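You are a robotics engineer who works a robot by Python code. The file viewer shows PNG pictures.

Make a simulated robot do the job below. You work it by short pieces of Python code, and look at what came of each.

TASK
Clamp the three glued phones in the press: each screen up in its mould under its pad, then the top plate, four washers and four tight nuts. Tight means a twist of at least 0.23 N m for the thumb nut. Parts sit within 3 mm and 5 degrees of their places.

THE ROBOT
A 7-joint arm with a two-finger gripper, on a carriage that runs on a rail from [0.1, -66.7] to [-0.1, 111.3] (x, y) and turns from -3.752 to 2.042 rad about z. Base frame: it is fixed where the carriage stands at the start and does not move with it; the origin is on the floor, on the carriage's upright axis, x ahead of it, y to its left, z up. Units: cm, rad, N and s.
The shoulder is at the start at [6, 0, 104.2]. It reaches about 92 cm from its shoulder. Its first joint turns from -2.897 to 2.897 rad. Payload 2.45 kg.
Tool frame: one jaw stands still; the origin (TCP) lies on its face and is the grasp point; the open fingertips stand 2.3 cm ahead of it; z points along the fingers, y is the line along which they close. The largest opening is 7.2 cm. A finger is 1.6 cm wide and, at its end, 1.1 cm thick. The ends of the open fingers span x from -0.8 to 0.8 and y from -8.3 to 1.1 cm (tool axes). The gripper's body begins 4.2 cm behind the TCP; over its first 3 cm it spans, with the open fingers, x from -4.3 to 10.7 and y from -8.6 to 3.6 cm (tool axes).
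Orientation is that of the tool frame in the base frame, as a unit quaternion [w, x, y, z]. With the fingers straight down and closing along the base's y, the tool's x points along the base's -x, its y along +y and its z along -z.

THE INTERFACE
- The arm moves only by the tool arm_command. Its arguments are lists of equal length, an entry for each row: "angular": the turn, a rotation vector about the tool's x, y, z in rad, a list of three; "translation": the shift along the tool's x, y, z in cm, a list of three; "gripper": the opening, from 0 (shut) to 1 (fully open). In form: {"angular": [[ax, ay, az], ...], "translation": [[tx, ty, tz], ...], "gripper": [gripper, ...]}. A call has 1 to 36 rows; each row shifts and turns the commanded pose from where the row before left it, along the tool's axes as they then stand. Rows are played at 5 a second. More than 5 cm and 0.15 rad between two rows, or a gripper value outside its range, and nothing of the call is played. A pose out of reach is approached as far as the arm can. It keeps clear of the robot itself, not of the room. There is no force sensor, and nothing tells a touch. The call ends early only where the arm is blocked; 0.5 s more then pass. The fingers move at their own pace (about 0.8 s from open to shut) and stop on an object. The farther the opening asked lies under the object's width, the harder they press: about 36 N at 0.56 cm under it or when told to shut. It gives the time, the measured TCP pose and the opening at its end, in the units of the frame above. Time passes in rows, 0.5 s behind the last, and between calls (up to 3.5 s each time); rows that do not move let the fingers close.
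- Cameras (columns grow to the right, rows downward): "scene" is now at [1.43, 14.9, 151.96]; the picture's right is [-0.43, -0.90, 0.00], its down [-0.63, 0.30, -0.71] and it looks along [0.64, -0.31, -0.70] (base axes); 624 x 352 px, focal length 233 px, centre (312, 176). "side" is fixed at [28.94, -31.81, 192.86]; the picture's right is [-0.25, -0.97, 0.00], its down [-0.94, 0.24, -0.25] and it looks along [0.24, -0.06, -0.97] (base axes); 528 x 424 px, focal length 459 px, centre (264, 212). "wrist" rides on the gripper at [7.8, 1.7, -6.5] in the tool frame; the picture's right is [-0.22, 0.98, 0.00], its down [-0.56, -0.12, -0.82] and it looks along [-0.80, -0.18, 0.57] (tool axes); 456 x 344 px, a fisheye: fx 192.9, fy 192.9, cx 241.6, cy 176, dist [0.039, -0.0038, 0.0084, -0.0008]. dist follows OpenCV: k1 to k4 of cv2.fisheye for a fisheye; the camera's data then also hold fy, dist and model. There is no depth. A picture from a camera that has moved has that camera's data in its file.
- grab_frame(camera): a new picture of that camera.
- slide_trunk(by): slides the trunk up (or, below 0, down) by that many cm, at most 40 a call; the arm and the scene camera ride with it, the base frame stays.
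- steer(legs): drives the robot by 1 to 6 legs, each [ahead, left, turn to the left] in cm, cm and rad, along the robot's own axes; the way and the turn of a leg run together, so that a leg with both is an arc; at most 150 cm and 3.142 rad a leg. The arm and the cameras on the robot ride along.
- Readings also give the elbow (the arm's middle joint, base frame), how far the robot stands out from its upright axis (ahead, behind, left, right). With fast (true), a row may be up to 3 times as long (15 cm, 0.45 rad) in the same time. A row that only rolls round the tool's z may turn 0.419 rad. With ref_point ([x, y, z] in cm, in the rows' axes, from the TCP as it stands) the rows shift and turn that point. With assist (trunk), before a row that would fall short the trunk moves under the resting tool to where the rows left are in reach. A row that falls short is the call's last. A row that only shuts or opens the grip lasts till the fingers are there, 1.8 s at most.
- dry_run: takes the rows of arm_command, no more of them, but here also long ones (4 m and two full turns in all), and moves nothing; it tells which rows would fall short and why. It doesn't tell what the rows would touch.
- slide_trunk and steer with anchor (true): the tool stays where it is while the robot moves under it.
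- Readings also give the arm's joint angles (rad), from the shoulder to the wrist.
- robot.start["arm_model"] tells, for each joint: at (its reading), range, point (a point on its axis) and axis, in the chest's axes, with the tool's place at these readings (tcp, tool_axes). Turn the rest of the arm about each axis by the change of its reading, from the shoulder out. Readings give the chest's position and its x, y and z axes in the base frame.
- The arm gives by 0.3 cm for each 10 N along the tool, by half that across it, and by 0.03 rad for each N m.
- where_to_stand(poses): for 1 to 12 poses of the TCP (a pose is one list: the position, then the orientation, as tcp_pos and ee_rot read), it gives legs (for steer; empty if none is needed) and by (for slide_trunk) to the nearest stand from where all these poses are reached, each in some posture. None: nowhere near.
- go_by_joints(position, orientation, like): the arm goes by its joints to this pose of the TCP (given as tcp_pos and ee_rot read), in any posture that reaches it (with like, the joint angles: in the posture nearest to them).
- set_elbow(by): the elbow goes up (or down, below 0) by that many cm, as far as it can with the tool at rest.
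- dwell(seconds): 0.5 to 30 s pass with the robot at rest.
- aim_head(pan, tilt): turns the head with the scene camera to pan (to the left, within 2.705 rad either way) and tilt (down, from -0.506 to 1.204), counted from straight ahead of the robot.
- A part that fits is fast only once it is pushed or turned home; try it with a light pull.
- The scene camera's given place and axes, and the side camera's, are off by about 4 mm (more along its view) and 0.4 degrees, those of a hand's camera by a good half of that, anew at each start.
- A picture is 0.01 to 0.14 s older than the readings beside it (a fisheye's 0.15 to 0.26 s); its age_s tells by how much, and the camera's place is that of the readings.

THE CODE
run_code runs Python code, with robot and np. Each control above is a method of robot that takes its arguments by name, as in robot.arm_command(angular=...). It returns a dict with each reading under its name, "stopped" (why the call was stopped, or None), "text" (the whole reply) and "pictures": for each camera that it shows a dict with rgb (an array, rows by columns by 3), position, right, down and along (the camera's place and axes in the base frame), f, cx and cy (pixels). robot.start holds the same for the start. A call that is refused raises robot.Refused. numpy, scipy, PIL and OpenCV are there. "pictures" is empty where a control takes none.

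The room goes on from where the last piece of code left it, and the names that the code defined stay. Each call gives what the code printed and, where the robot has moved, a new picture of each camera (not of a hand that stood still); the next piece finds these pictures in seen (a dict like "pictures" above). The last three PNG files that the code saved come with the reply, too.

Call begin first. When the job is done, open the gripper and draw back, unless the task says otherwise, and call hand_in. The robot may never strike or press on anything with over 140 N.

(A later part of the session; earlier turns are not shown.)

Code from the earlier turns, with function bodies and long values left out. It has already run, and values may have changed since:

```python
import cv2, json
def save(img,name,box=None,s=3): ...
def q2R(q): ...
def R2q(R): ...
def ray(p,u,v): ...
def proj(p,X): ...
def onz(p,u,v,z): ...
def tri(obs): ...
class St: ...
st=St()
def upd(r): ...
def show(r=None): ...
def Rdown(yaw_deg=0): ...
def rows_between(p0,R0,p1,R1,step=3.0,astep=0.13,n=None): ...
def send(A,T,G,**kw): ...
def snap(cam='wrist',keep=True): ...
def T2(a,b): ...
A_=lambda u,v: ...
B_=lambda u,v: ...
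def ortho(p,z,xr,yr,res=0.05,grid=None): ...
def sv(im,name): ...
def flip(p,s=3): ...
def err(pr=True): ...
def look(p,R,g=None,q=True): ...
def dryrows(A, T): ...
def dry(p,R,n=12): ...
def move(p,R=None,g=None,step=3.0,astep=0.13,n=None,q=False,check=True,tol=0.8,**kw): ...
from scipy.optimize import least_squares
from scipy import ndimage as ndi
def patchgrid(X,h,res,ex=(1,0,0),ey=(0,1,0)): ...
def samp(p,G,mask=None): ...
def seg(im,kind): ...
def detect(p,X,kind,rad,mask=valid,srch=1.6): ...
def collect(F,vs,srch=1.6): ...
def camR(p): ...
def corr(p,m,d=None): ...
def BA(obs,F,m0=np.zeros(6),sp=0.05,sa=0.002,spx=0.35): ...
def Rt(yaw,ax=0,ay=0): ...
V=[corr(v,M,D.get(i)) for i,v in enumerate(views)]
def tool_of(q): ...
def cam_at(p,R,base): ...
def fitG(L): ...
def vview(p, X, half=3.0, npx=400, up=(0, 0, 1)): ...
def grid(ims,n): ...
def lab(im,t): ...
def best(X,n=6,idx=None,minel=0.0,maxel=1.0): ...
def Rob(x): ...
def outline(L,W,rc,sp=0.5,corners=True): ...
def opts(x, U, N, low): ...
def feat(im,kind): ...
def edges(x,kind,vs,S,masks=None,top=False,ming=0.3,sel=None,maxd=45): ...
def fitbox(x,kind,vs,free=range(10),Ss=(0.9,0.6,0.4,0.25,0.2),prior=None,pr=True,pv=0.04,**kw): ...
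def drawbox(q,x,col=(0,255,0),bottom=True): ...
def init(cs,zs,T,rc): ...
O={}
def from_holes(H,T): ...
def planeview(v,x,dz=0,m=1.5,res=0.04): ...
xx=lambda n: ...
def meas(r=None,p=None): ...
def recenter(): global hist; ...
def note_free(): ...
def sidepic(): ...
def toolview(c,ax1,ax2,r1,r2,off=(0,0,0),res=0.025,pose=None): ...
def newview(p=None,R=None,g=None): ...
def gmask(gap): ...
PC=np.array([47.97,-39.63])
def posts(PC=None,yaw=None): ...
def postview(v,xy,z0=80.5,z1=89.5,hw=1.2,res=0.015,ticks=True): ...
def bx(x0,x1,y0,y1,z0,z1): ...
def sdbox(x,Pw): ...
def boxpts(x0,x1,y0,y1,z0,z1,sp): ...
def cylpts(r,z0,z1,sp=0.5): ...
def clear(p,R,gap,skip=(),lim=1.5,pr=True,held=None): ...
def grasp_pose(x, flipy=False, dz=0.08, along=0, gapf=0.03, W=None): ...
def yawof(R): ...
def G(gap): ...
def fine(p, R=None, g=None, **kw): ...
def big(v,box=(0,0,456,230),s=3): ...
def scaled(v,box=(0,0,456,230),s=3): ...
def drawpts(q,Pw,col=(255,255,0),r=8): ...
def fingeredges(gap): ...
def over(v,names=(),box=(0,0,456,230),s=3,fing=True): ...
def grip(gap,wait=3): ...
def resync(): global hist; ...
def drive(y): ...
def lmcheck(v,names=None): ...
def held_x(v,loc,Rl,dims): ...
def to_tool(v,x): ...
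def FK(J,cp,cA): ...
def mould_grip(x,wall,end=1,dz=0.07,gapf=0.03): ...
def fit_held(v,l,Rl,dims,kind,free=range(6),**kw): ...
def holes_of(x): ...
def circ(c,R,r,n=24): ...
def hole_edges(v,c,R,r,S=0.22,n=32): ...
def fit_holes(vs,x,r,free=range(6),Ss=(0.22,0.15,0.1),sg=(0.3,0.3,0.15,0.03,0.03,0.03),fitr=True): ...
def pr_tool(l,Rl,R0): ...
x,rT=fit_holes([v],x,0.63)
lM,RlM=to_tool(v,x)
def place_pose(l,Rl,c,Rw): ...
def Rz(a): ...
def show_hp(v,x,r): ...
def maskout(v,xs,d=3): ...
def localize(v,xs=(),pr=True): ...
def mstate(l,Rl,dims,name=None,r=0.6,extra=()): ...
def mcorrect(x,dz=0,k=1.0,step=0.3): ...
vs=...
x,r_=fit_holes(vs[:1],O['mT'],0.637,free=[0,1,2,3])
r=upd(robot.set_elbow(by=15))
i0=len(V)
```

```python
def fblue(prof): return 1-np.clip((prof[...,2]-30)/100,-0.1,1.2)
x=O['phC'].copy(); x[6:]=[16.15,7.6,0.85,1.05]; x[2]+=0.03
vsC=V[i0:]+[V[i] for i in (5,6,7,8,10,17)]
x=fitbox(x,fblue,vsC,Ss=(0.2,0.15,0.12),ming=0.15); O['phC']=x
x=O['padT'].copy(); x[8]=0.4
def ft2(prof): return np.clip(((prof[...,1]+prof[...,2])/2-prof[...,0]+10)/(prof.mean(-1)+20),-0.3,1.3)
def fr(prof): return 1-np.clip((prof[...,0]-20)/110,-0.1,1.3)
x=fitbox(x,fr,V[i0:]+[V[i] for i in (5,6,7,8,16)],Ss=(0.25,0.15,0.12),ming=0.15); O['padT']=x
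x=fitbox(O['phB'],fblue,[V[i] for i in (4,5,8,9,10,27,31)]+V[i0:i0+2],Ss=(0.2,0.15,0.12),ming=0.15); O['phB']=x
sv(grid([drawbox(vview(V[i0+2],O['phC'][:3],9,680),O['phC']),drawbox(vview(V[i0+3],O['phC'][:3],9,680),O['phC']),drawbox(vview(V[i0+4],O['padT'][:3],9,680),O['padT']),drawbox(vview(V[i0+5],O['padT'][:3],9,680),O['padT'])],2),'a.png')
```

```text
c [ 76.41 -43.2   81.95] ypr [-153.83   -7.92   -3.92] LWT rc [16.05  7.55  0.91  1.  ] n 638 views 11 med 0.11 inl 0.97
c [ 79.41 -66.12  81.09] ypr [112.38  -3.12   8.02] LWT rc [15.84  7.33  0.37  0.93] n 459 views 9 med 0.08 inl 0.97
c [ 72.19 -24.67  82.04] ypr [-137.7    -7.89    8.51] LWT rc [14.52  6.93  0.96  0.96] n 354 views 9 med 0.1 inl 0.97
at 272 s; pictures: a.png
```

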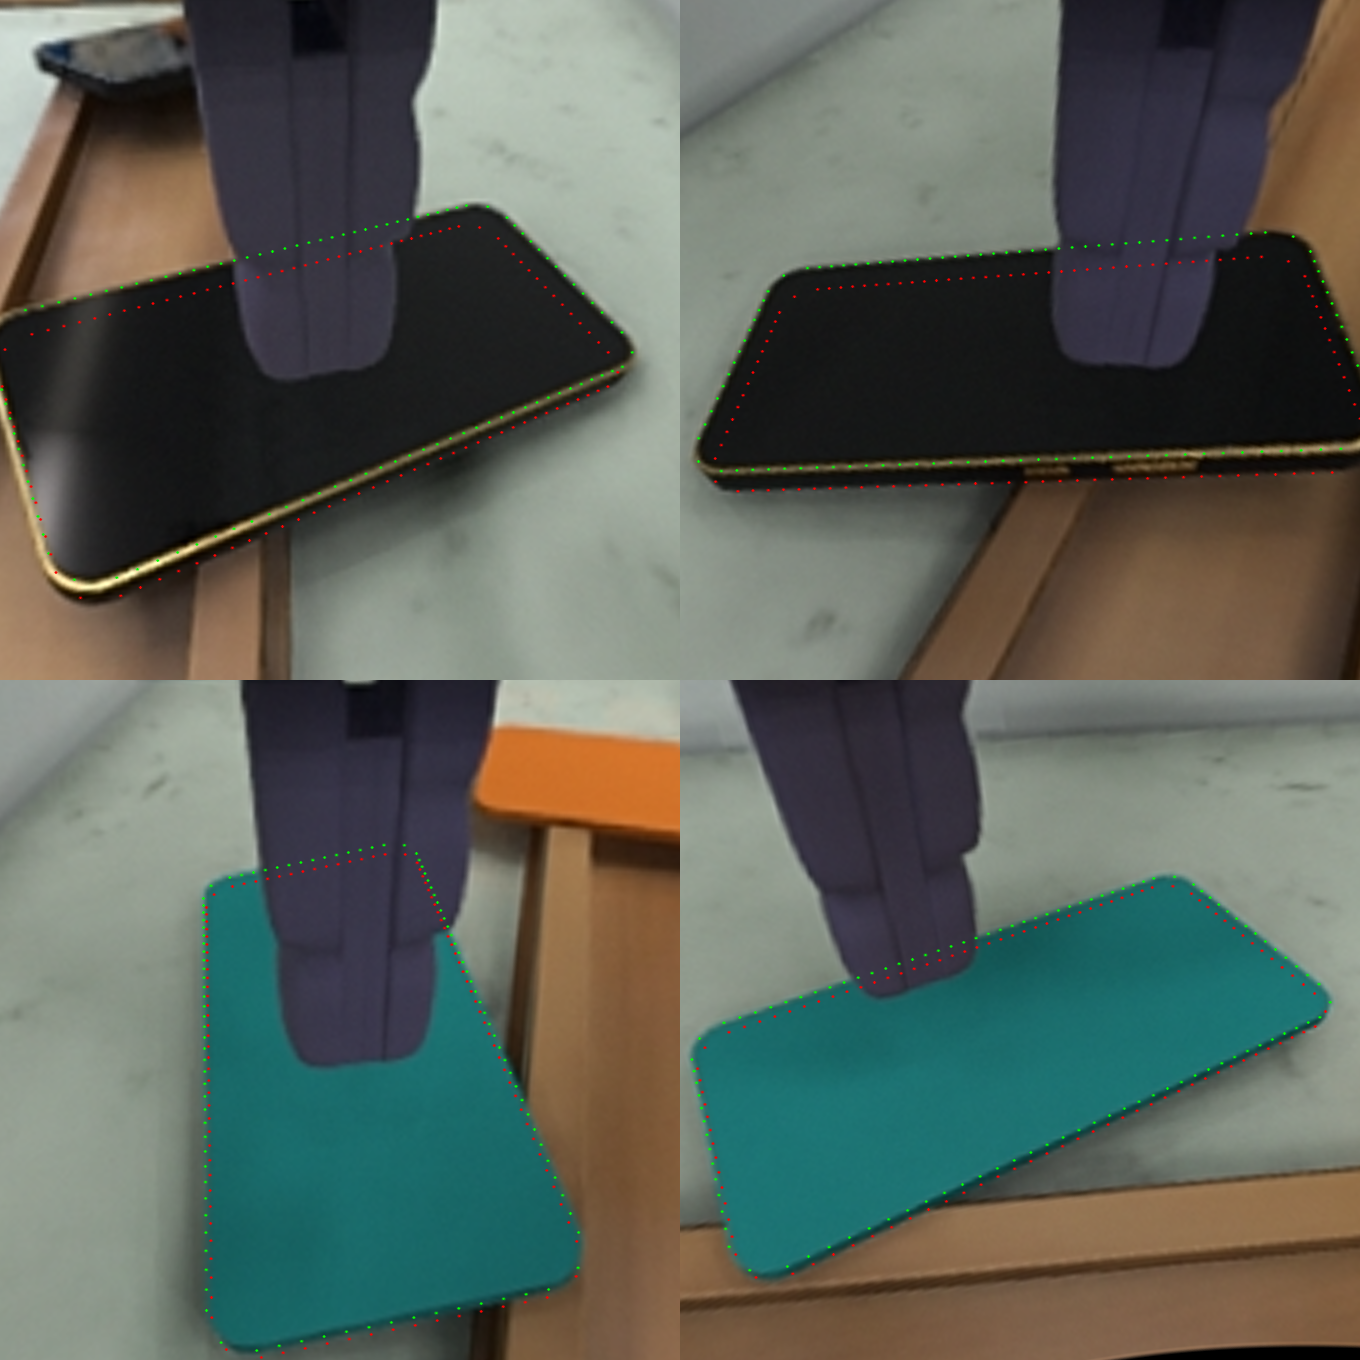

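```python
O['phC'][8]=0.88; O['phB'][8]=0.88
ZT=79.87
Z=np.array([0,0,1.])
def pinchR(u,al,roll=0):
    al=np.radians(al); z=u*np.cos(al)-Z*np.sin(al); y=-(u*np.sin(al)+Z*np.cos(al)); R=np.stack([np.cross(y,z),y,z],1)
    return R@Rz(np.radians(roll))
def pinch(E,u,al,d,off=0,roll=0):
    # TCP such that point E lies d behind the fingertip, 'off' above the fixed jaw's face
    R=pinchR(u,al,roll); return E+R[:,2]*(d-2.3)+R[:,1]*off,R
x=O['phC']; R=Rob(x); uC=-R[:,0]*[1,1,0]; uC/=np.linalg.norm(uC)
for lat in (0,0.6):
    E=x[:3]+R@[x[6]/2,lat,-x[8]]; print('E',E)
    for al in (32,36,40,45):
        p,Rp=pinch(E,uC,al,1.15,0.15); print(al,p,end=' '); clear(p,Rp,4.0,lim=0.8)
```

```text
E [ 69.14 -46.7   82.19]
32 [ 68.19 -47.17  82.67] clear: [(0.03, 'fix', 'rackbase'), (0.11, 'fix', 'phC'), (0.34, 'fix', 'railF'), (0.48, 'fix', 'table'), (0.57, 'wrist', 'postFR')]
36 [ 68.22 -47.15  82.74] clear: [(0.01, 'fix', 'rackbase'), (0.11, 'fix', 'phC'), (0.46, 'fix', 'table'), (0.5, 'fix', 'railF')]
40 [ 68.26 -47.13  82.81] clear: [(0.0, 'fix', 'rackbase'), (0.12, 'fix', 'phC'), (0.45, 'fix', 'table'), (0.65, 'fix', 'railF')]
45 [ 68.31 -47.11  82.9 ] clear: [(0.01, 'fix', 'rackbase'), (0.12, 'fix', 'phC'), (0.46, 'fix', 'table'), (0.74, 'fix', 'railF')]
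E [ 69.4  -47.24  82.15]
32 [ 68.45 -47.71  82.63] clear: [(-0.01, 'fix', 'rackbase'), (0.11, 'fix', 'phC'), (0.39, 'fix', 'railF'), (0.44, 'fix', 'table')]
36 [ 68.48 -47.69  82.7 ] clear: [(-0.03, 'fix', 'rackbase'), (0.11, 'fix', 'phC'), (0.42, 'fix', 'table'), (0.51, 'fix', 'railF')]
40 [ 68.52 -47.67  82.77] clear: [(-0.04, 'fix', 'rackbase'), (0.12, 'fix', 'phC'), (0.41, 'fix', 'table'), (0.65, 'fix', 'railF')]
45 [ 68.57 -47.65  82.86] clear: [(-0.03, 'fix', 'rackbase'), (0.12, 'fix', 'phC'), (0.42, 'fix', 'table')]
at 272 s; pictures: none, as the robot has not moved
```

```python
move([72,-58,98],Rdown(20),q=True)
E=x[:3]+R@[x[6]/2,0,-x[8]]; AL=38
p,Rp=pinch(E,uC,AL,-2.0,0.18)
move(p+[0,0,12],Rp,g=G(4.0)); note_free(); print(st.r['elbow'])
move(p+[0,0,4],Rp); note_free()
clear(p,Rp,4.0,lim=2)
v=newview(p,Rp); note_free(); show(); err()
sv(over(v,['phC']),'a.png')
```

```text
t 276.8 tcp [65.99, -48.05, 96.57] z [0.708, 0.347, -0.615] y [-0.548, -0.279, -0.788] gap 3.98 J [0.431, 0.716, 0.515, 1.967, -0.433, -0.346, -1.548] stop None
   err [-0.01  0.2  -0.12] ang [-0.0068, -0.0038, 0.0046]
[33.46, -62.47, 132.39]
t 277.8 tcp [66.2, -48.09, 88.89] z [0.71, 0.348, -0.612] y [-0.547, -0.274, -0.791] gap 3.98 J [0.365, 0.874, 0.422, 1.957, -0.321, -0.518, -1.62] stop None
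   err [0.2  0.16 0.2 ] ang [-0.0018, -0.0059, 0.0021]
clear: [(0.92, 'fix', 'railF'), (1.54, 'wrist', 'postFR'), (1.82, 'fix', 'phC'), (1.92, 'fix', 'rackbase')]
t 279.2 tcp [66.11, -48.14, 84.7] z [0.709, 0.345, -0.616] y [-0.55, -0.276, -0.788] gap 3.98 J [0.34, 0.96, 0.382, 1.939, -0.295, -0.599, -1.63] stop None
   err [0.1  0.1  0.01] ang [-0.0047, -0.0024, 0.0006]
at 279 s; pictures: scene, wrist, side, a.png
```

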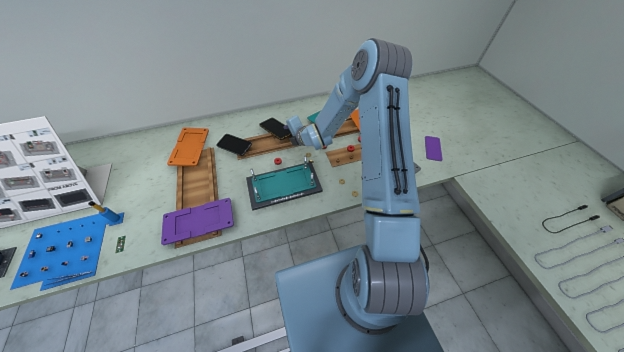

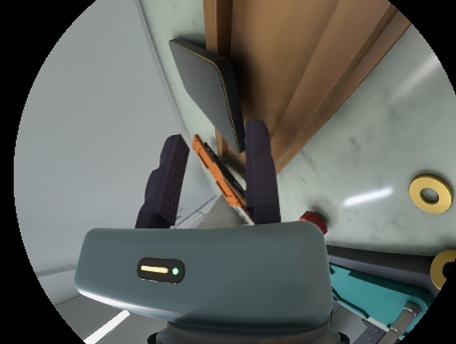

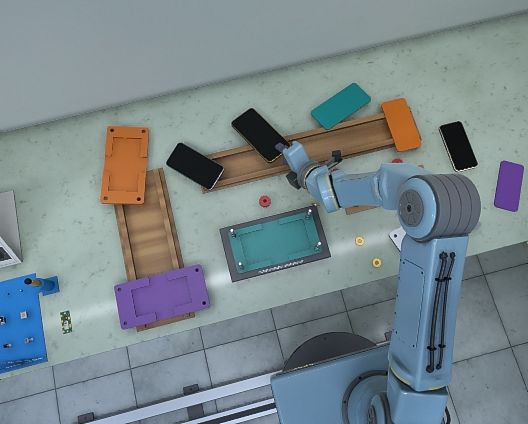

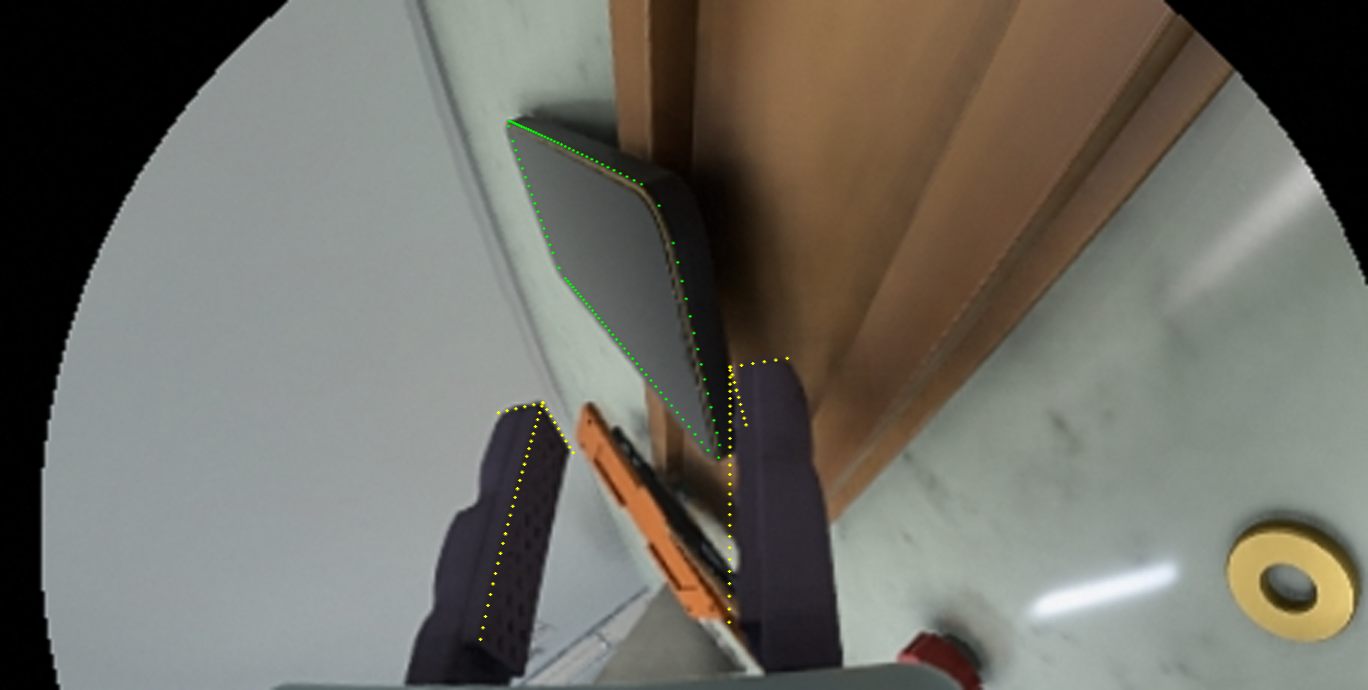

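```python
p,Rp=pinch(E,uC,AL,0.3,0.2); move(p,Rp,step=0.6,q=True); v=newview(); err(); sv(over(v,['phC'],(130,40,330,190),5),'a.png')
p,Rp=pinch(E,uC,AL,1.25,0.15); clear(p,Rp,4.0,lim=2); move(p,Rp,step=0.3,q=True); v=newview(); err(); sv(over(v,['phC'],(130,40,330,190),5),'b.png')
pt,Rt_=tool_of(v); print('E in tool',Rt_.T@(E-pt))
```

```text
err [0.1  0.11 0.01] ang [-0.0019, -0.0026, 0.0009]
clear: [(-0.05, 'fix', 'rackbase'), (0.11, 'fix', 'phC'), (0.4, 'fix', 'table'), (0.51, 'fix', 'railF'), (1.57, 'wrist', 'postFR'), (1.71, 'body', 'railF'), (1.76, 'mov', 'phC')]
   err [0.1  0.1  0.01] ang [-0.0052, -0.0027, 0.0006]
E in tool [ 0.02 -0.07  1.03]
at 282 s; pictures: scene, wrist, side, a.png, b.png
```

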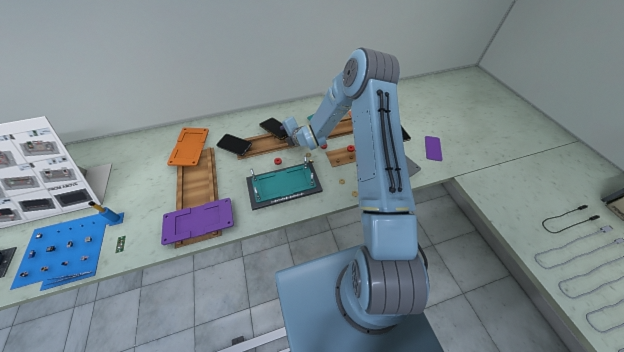

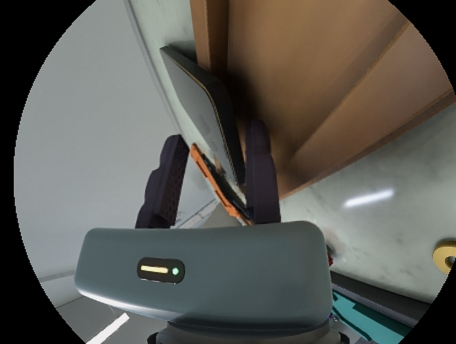

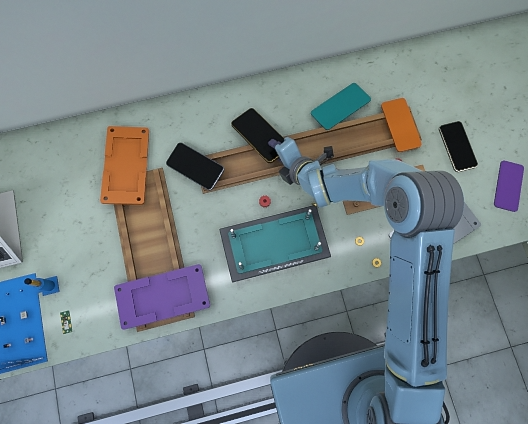

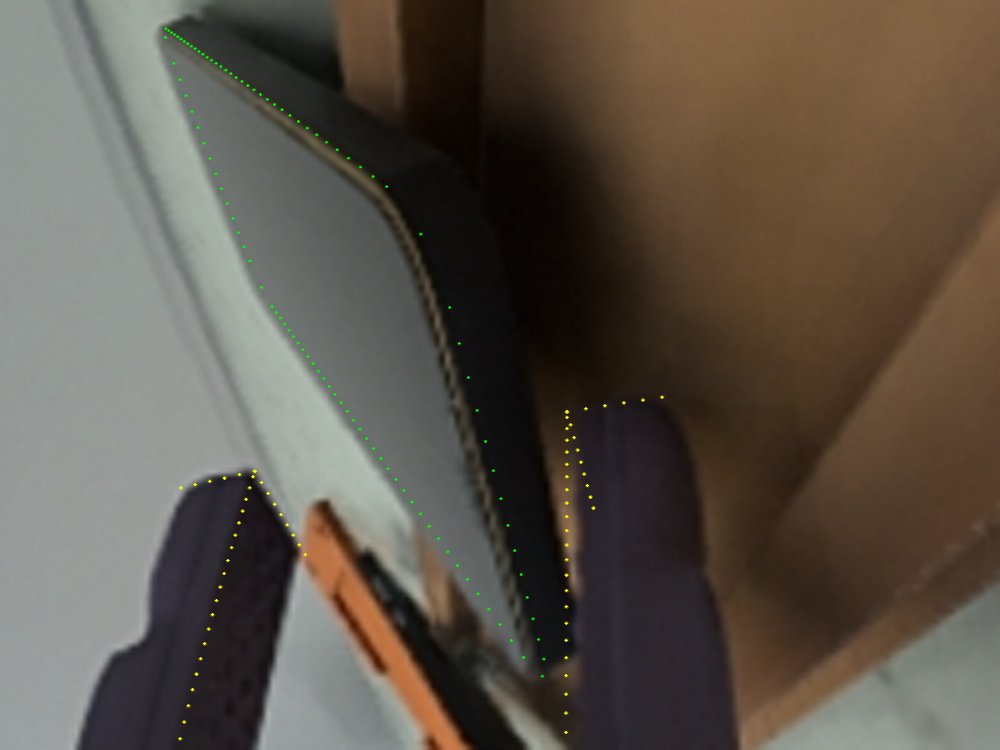

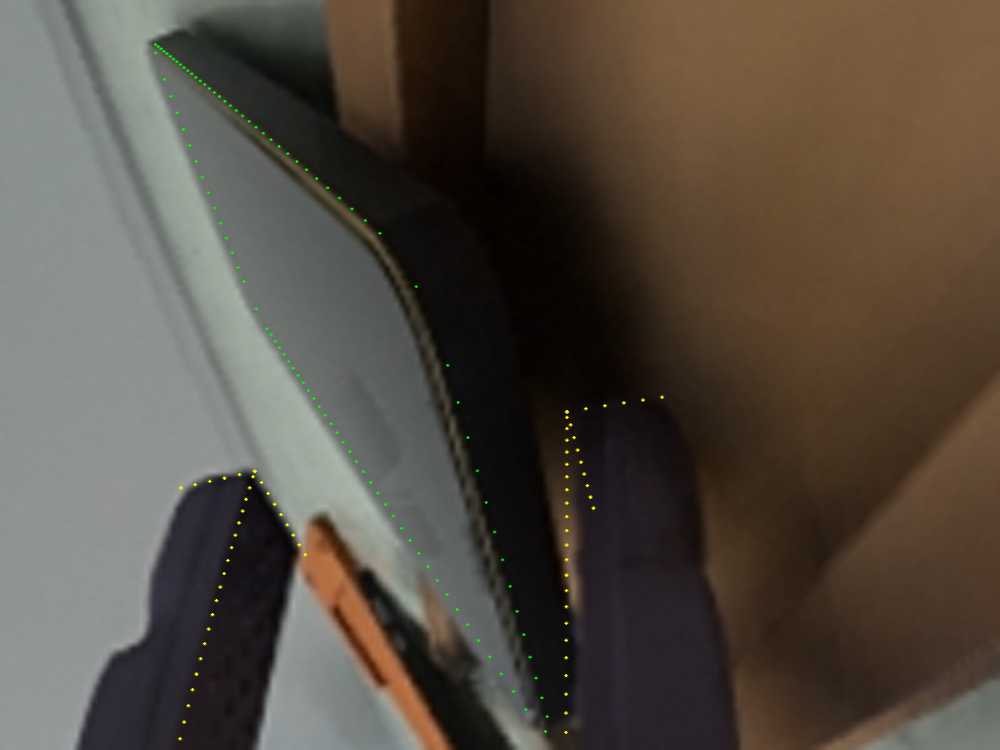

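```python
L_=16.05; B=E+uC*L_*np.cos(np.radians(8)); B[2]=ZT+0.05
def Eb(b,B=B,u=uC,L=L_): b=np.radians(b); return B+L*(-u*np.cos(b)+Z*np.sin(b))
print(Eb(8.1),E)
print(grip(2.3))
for b,al,gp in ((10.5,36,2.3),(13,33,1.85),(16,30,1.85)):
    p,Rp=pinch(Eb(b),uC,al,1.35,0.0); clear(p,Rp,gp,skip=('phC',),lim=1.0); move(p,Rp,g=G(gp),n=4,q=True)
v=newview(); err(); sv(over(v,[],(130,20,330,190),4),'a.png')
for b,al,gp in ((19,27,1.45),(22,25,1.45),(24,24,1.1)):
    p,Rp=pinch(Eb(b),uC,al,1.35,0.0); clear(p,Rp,gp,skip=('phC',),lim=1.0); move(p,Rp,g=G(gp),n=4,q=True)
v=newview(); err(); print(v['gap']); sv(over(v,[],(130,20,330,190),4),'b.png')
```

```text
[ 69.14 -46.7   82.18] [ 69.14 -46.7   82.19]
2.26
clear: [(0.67, 'fix', 'rackbase')]
clear: []
clear: []
   err [ 0.15 -0.02 -0.06] ang [0.0023, 0.0015, 0.0011]
clear: []
clear: []
clear: []
   err [ 0.1   0.14 -0.04] ang [-0.0032, 0.0014, 0.0007]
1.05
at 291 s; pictures: scene, wrist, side, a.png, b.png
```

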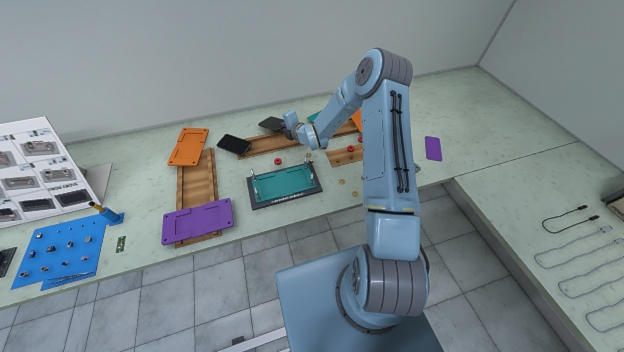

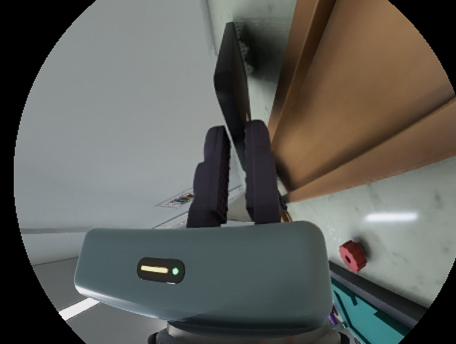

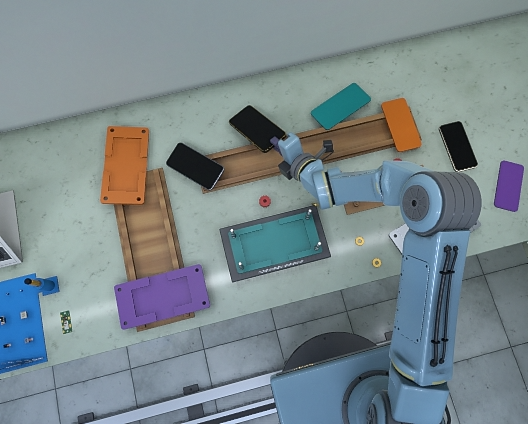

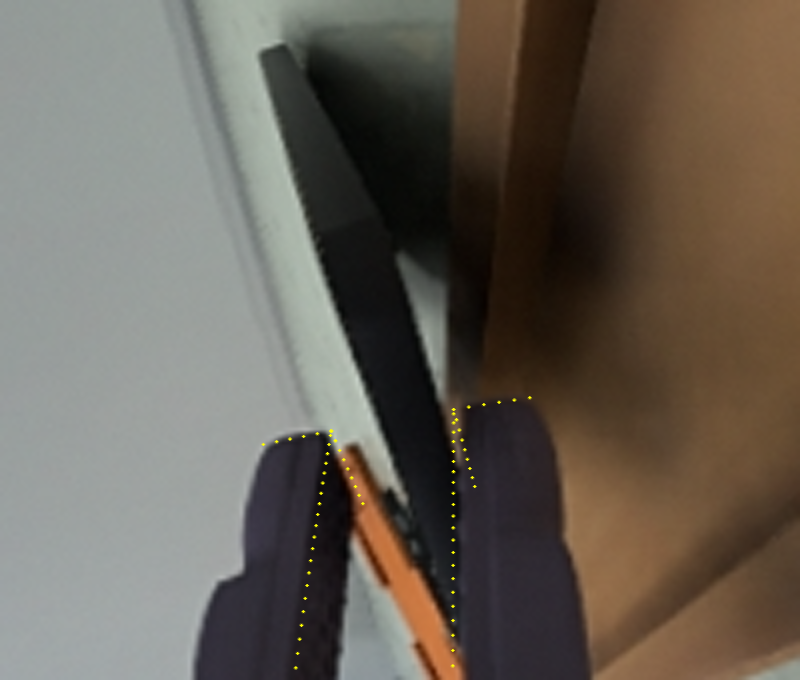

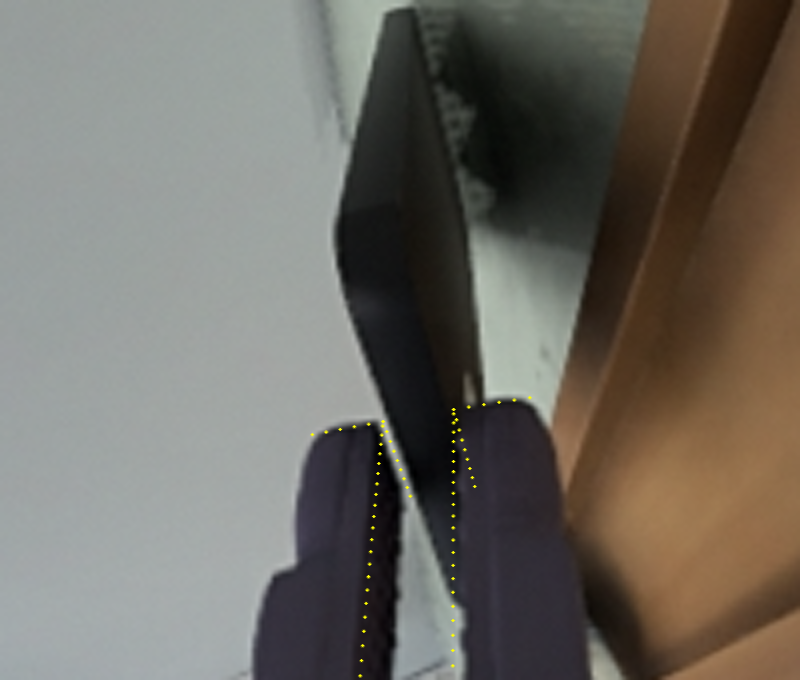

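```python
RP0=np.array([[0,1,0],[0,0,-1],[-1,0,0.]])   # part x = -tool z, part y = tool x, part z = -tool y
print(np.linalg.det(RP0))
lC=np.array([0,-0.88,2.3-1.35+8.03]); xh=held_x(v,lC,RP0,O['phC'][6:])
q=scaled(v,(170,10,310,180),6); sv(drawbox(q,xh),'a.png')
sc=sidepic(); xs=fitbox(xh,'dark',[sc],free=[0,1,3],Ss=(1.2,0.8,0.5),pv=0.001,sel=lambda U,N:~((U[:,0]>0.9)&(abs(U[:,1])<0.7)))
l,Rl=to_tool(v,xs); pr_tool(l,Rl,RP0); print(lC)
sv(drawbox(vview(sc,xh[:3],11,660,up=(1,0,0)),xs),'b.png')
```

```text
1.0
c [ 77.75 -42.41  83.94] ypr [-153.98  -24.08    0.07] LWT rc [16.05  7.55  0.88  1.  ] n 68 views 1 med 0.1 inl 0.88
in tool [-0.02 -1.12  9.51] [-0.    0.16  0.07]
[ 0.   -0.88  8.98]
at 291 s; pictures: a.png, b.png
```

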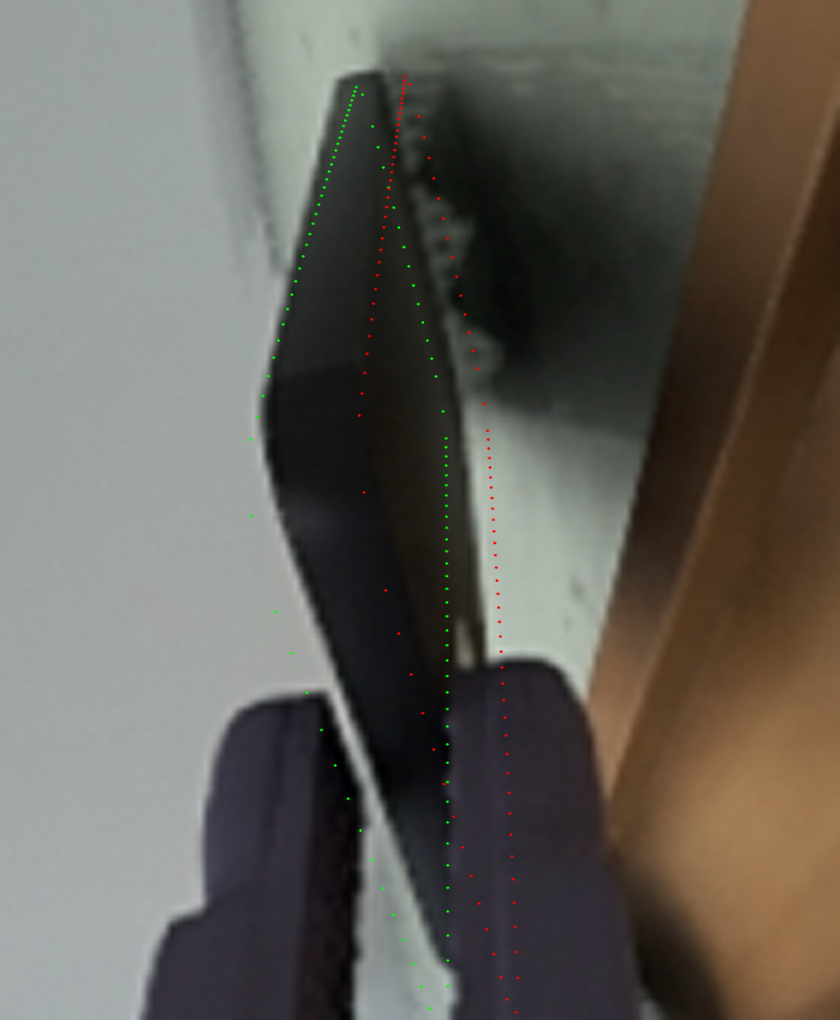

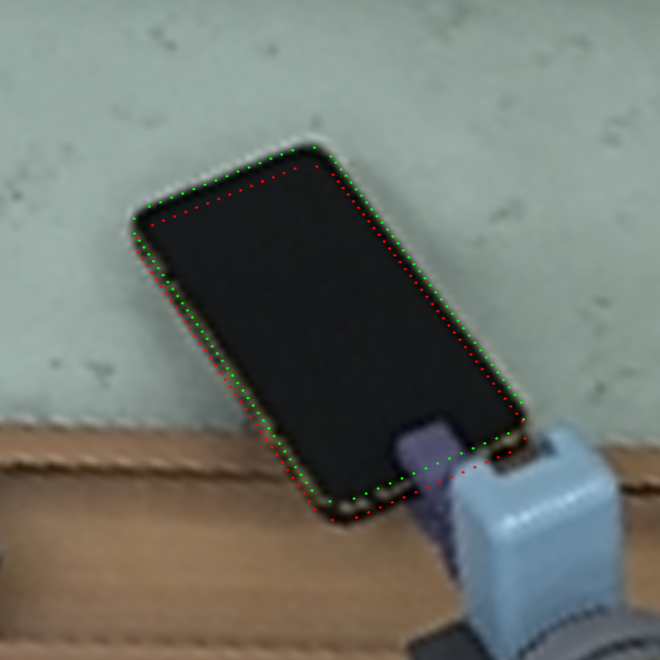

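```python
def fdark2(prof): return 1-np.clip((prof.mean(-1)-35)/100,0,1.1)
def fit2(v,sc,x,Ss=(0.6,0.4,0.25,0.15),**kw): 
    return fitbox(x,fdark2,[v,sc],free=range(6),Ss=Ss,pv=0.02,ming=0.2,prior=[1,1,1,.05,.05,.05,1,1,1,1],**kw)
x=fit2(v,sc,held_x(v,lC+[0,-0.15,0.7],RP0,O['phC'][6:])); l,Rl=to_tool(v,x); pr_tool(l,Rl,RP0)
En=x[:3]+Rob(x)@[x[6]/2,0,-x[8]]; Bn=x[:3]+Rob(x)@[-x[6]/2,0,-x[8]]; pt,Rt_=tool_of(v); print('E tool',Rt_.T@(En-pt),'B',Bn,B)
sv(drawbox(q,x),'a.png'); sv(drawbox(vview(sc,xh[:3],11,660,up=(1,0,0)),x),'b.png')
```

```text
c [ 77.55 -42.45  84.15] ypr [-153.55  -22.47   -0.08] LWT rc [16.05  7.55  0.88  1.  ] n 82 views 2 med 0.05 inl 0.91
in tool [-0.07 -1.23  9.25] [ 1.61 -0.24  0.05]
E tool [-0.03 -0.13  1.25] B [ 83.89 -39.3   80.27] [ 83.4  -39.69  79.92]
at 291 s; pictures: a.png, b.png
```

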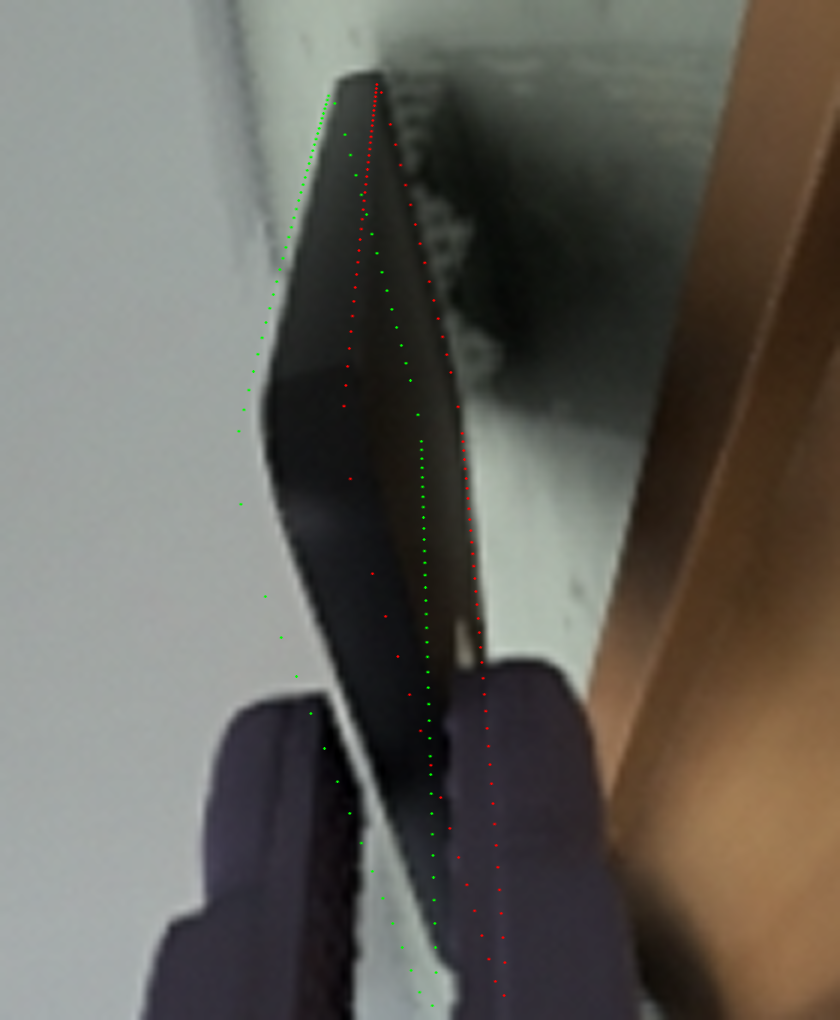

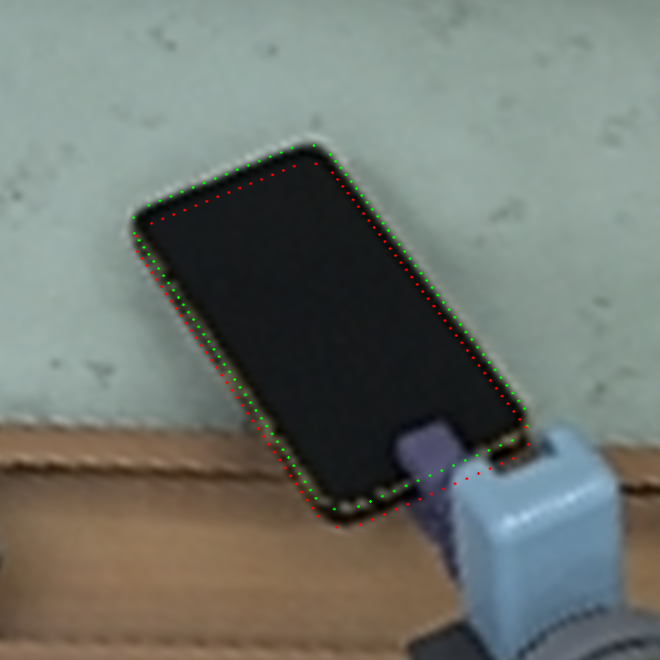

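```python
print(grip(0.0,4)); v=newview(); sc=sidepic()
x=fit2(v,sc,held_x(v,lC+[0,0.1,0.6],RP0,[16.05,7.55,0.78,1.0]),Ss=(0.4,0.25,0.15)); l,Rl=to_tool(v,x); pr_tool(l,Rl,RP0)
En=x[:3]+Rob(x)@[x[6]/2,0,-x[8]]; Bn=x[:3]+Rob(x)@[-x[6]/2,0,-x[8]]; pt,Rt_=tool_of(v); print('E tool',Rt_.T@(En-pt),'B',Bn,B)
sv(drawbox(scaled(v,(170,10,310,180),5),x),'a.png')
sv(grid([ortho(c,ZT,(84,100),(-52,-32),0.04,2) for c in (V[8],V[i0+1],sc)],3),'b.png')
```

```text
0.78
c [ 77.46 -42.42  84.3 ] ypr [-153.59  -22.36    0.43] LWT rc [16.05  7.55  0.78  1.  ] n 75 views 1 med 0.05 inl 0.93
in tool [-0.04 -1.29  9.18] [ 1.29 -0.07 -0.62]
E tool [-0.02 -0.33  1.17] B [ 83.84 -39.26  80.53] [ 83.4  -39.69  79.92]
at 293 s; pictures: scene, wrist, side, a.png, b.png
```

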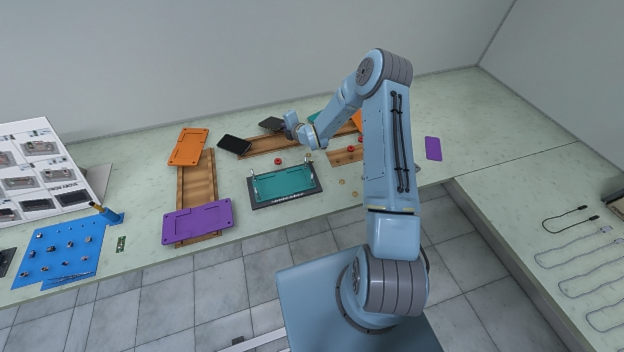

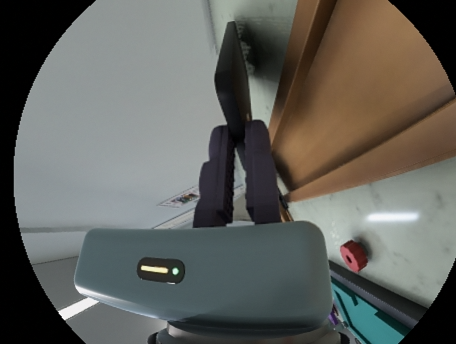

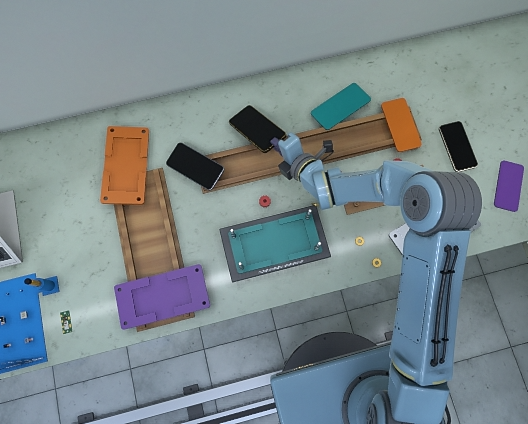

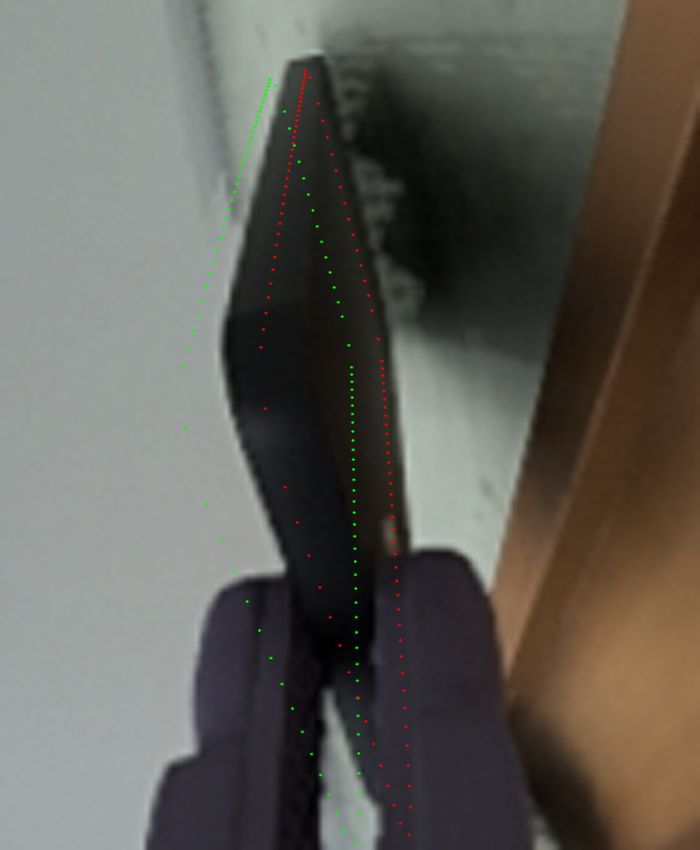

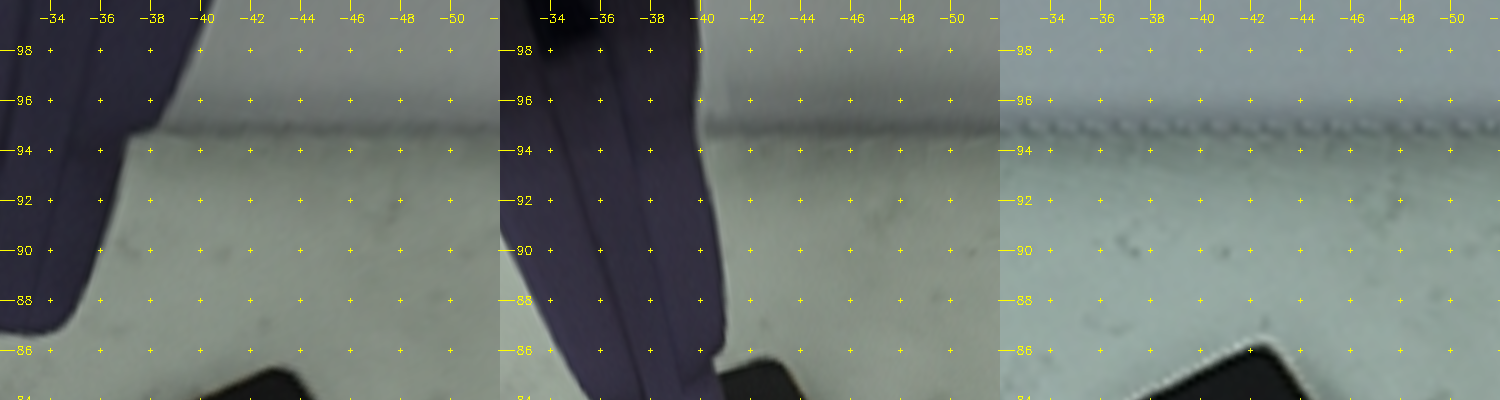

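```python
def slabpts(x,rb=0.12):
    U,N=outline(x[6],x[7],x[9],0.5)
    t=np.linspace(0,np.pi/2,7)[1:-1]
    for sx in(1,-1):
        for sy in(1,-1): U=np.r_[U,np.tile([sx,sy,0],(5,1))]; N=np.r_[N,np.c_[sx*np.cos(t),sy*np.sin(t)]]
    o=[]
    for lo,ins in ((0,rb),(rb/x[8],0),(1-rb/x[8],0),(1,rb)):
        y=x.copy(); y[6:8]-=2*ins; y[9]-=ins; o.append(opts(y,U,N,np.full(len(U),lo))[0])
    return np.concatenate(o)
from scipy.spatial import ConvexHull
def sil(v,x,rb=0.12,sp=3.0):
    # silhouette samples (3D points in the part's frame) and image normals, via a gnomonic hull
    Pw=slabpts(x,rb); d=x[:3]-v['position']; D=Pw-v['position']; D/=np.linalg.norm(D,axis=1,keepdims=True); d=D.mean(0); d/=np.linalg.norm(d)
    a=np.cross(d,[0.3,0.2,1]); a/=np.linalg.norm(a); b=np.cross(d,a); g=np.c_[D@a/(D@d),D@b/(D@d)]; h=ConvexHull(g).vertices
    S_=[];Tn=[]
    for i,j in zip(h,np.roll(h,-1)):
        n=int(np.linalg.norm(np.diff(proj(v,Pw[[i,j]]),axis=0))/sp+np.random.rand())
        for t in (np.arange(n)+.5)/max(n,1): S_.append(Pw[i]+(Pw[j]-Pw[i])*t); Tn.append((Pw[j]-Pw[i])/np.linalg.norm(Pw[j]-Pw[i]))
    S_=np.array(S_); uv=proj(v,S_); t=proj(v,S_+0.02*np.array(Tn))-uv; t/=np.linalg.norm(t,axis=1,keepdims=True); n=np.c_[t[:,1],-t[:,0]]
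    n*=np.sign(((uv-proj(v,S_+0.02*(x[:3]-Rob(x)[:,2]*x[8]/2-S_)))*n).sum(1).mean())
    return (S_-x[:3])@Rob(x),uv,n,t
def fitsil(vs,x,f,Ss=(6,4,2.5,1.5),sg=(.5,.5,.5,.03,.03,.03),ming=0.15,rb=0.12,pr=True,extra=None):
    x=x.copy(); x0=x.copy()
    for S in Ss:
        E=[]
        for v in vs:
            loc,uv,n,t=sil(v,x,rb,3.0 if v.get('model')=='fisheye' else 1.5); Sv=S if v.get('model')=='fisheye' else max(1.3,S/2.5)
            ss=np.arange(-10,10.01,.25); Q=(uv[:,None]+ss[None,:,None]*n[:,None]).astype(np.float32)
            prof=cv2.remap(v['rgb'].astype(np.float32),Q[...,0],Q[...,1],cv2.INTER_LINEAR)
            mk=v.get('mask',np.ones(v['rgb'].shape[:2],bool)); mm=cv2.remap(mk.astype(np.uint8),Q[...,0],Q[...,1],cv2.INTER_NEAREST)
            g=-ndi.gaussian_filter1d(f(prof),2.5,axis=1,order=1)*4*2.3; e=[]
            for j in range(len(uv)):
                if not mm[j][abs(ss)<=Sv+1].all(): continue
                gg=np.where(abs(ss)<=Sv,g[j],-9); k=gg.argmax()
                if gg[k]<ming or gg[k-1]==-9 or gg[k+1]==-9: continue
                d=0.5*(gg[k-1]-gg[k+1])/(gg[k-1]-2*gg[k]+gg[k+1]-1e-9); e.append((*loc[j],*(uv[j]+n[j]*(ss[k]+d*.25)),*n[j]))
            E.append(np.array(e).reshape(-1,7))
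        def res(z):
            y=np.r_[z,x[6:]]; o=[((proj(v,y[:3]+e[:,:3]@Rob(y).T)-e[:,3:5])*e[:,5:7]).sum(1)/0.35 for v,e in zip(vs,E) if len(e)]
            return np.concatenate(o+[(z-x0[:6])/np.array(sg)]+([extra(y)] if extra else []))
        s=least_squares(res,x[:6],loss='cauchy',f_scale=1+S/3,x_scale='jac'); x[:6]=s.x
    if pr: print('sil c',x[:3].round(2),'ypr',np.degrees(x[3:6]).round(2),'n',[len(e) for e in E],'med',(np.median(abs(s.fun))*0.35).round(2))
    return x
def drawsil(q,x,rb=0.12): return drawpts(q,x[:3]+sil(q,x,rb,8)[0]@Rob(x).T,(0,255,0),8)['rgb']
DC=[16.1,7.55,0.8,1.0]
def ends(v,x):
    En=x[:3]+Rob(x)@[x[6]/2,0,-x[8]]; Bn=x[:3]+Rob(x)@[-x[6]/2,0,-x[8]]; pt,Rt_=tool_of(v); print('   E tool',Rt_.T@(En-pt),'E',En,'B',Bn); return En,Bn
x=fitsil([v,sc],held_x(v,[0,-0.9,9.7],RP0,DC),fdark2); l,Rl=to_tool(v,x); pr_tool(l,Rl,RP0); ends(v,x)
sv(drawsil(scaled(v,(170,10,310,180),5),x),'a.png'); sv(drawsil(vview(sc,x[:3],11,660,up=(1,0,0)),x),'b.png')
```

```text
sil c [ 77.78 -42.48  83.81] ypr [-153.39  -22.26   -0.11] n [71, 85] med 0.1
in tool [ 0.16 -0.95  9.62] [ 1.39 -0.26 -0.16]
   E tool [0.2  0.04 1.59] E [ 70.85 -45.95  86.12] B [ 84.17 -39.28  80.02]
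at 293 s; pictures: a.png, b.png
```

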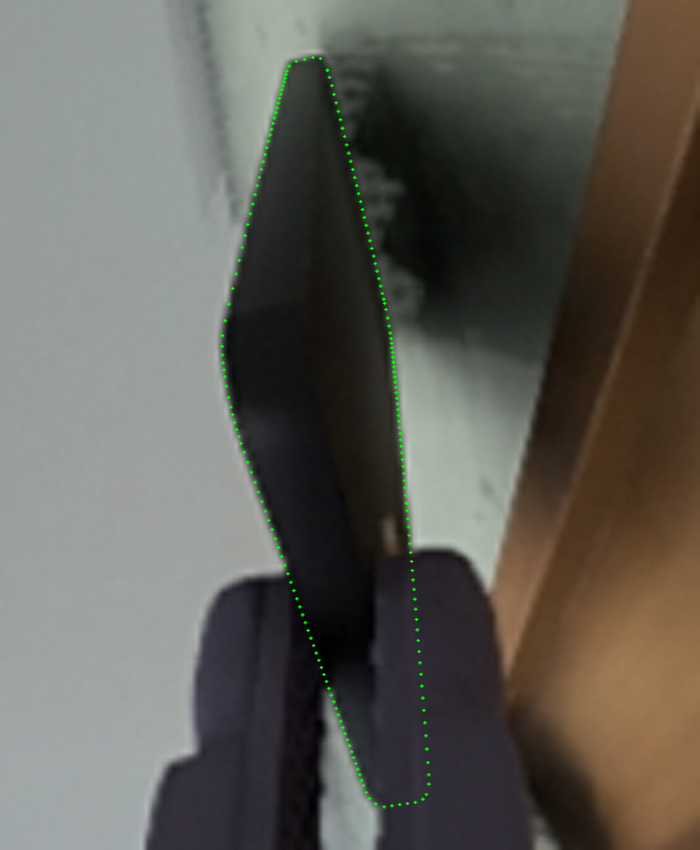

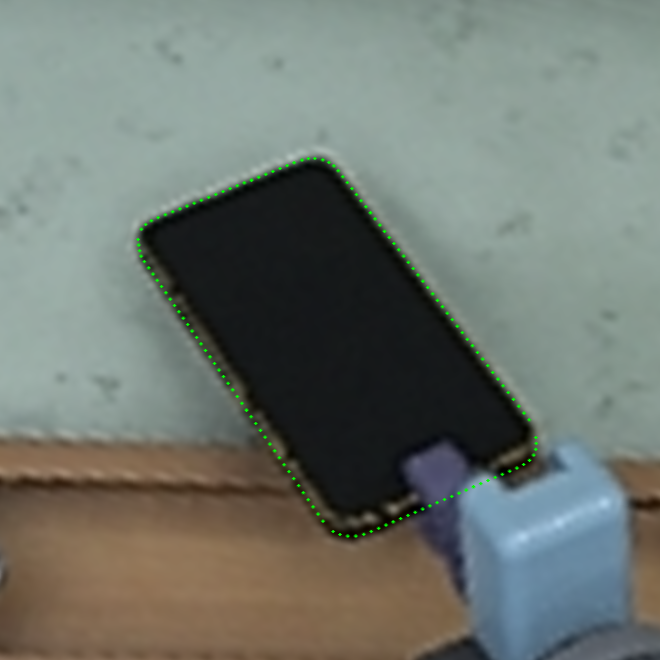

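```python
def pstate(l,Rl,dims,f,name=None,Ss=(4,2.5,1.5),side=True,extra=None,rb=0.12,**kw):
    v=newview(); vs=[v]+([sidepic()] if side else [])
    x=fitsil(vs,held_x(v,l,Rl,dims),f,Ss=Ss,extra=extra,rb=rb,**kw); l,Rl=to_tool(v,x); pr_tool(l,Rl,RP0); ends(v,x)
    if name:
        a=drawsil(scaled(v,(100,0,400,220),3),x,rb); b=drawsil(vview(vs[-1],x[:3],12,660,up=(1,0,0)),x,rb); sv(np.hstack([a,b]),name)
    return v,x,l,Rl
lC,RlC=l,Rl
move(st.cp+[0,0,0.7],n=3,q=True); v,x,lC,RlC=pstate(lC,RlC,DC,fdark2)
u0=np.array([1.,0,0]); B2=np.array([93.9,-42,ZT+0.35])
p,Rp=pinch(Eb(24,B2,u0,16.1),u0,24,0.7); print(p); clear(p,Rp,0.8,skip=('phC',),lim=2)
move(p,Rp,step=0.8,astep=0.04); v,x,lC,RlC=pstate(lC,RlC,DC,fdark2,'a.png')
```

```text
sil c [ 77.71 -42.48  84.21] ypr [-153.35  -24.16   -0.22] n [69, 85] med 0.11
in tool [ 0.16 -0.78  9.64] [ 0.08 -0.22 -0.12]
   E tool [0.19 0.03 1.59] E [ 70.85 -45.92  86.77] B [ 83.98 -39.33  80.18]
[ 77.73 -42.    87.42]
clear: []
t 297.5 tcp [77.79, -41.96, 87.43] z [0.912, 0.001, -0.41] y [-0.41, -0.001, -0.912] gap 0.78 J [-0.003, 1.063, 0.269, 1.59, 0.559, -0.826, -1.782] stop None
   err [0.06 0.04 0.01] ang [-0.0008, 0.0034, 0.0012]
sil c [ 86.93 -41.99  84.13] ypr [-179.77  -24.26    0.44] n [71, 78] med 0.14
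in tool [ 0.15 -0.75  9.66] [-0.06 -0.11 -0.44]
   E tool [0.17 0.04 1.61] E [ 79.26 -42.03  86.71] B [ 93.94 -41.97  80.09]
at 298 s; pictures: scene, wrist, side, a.png
```

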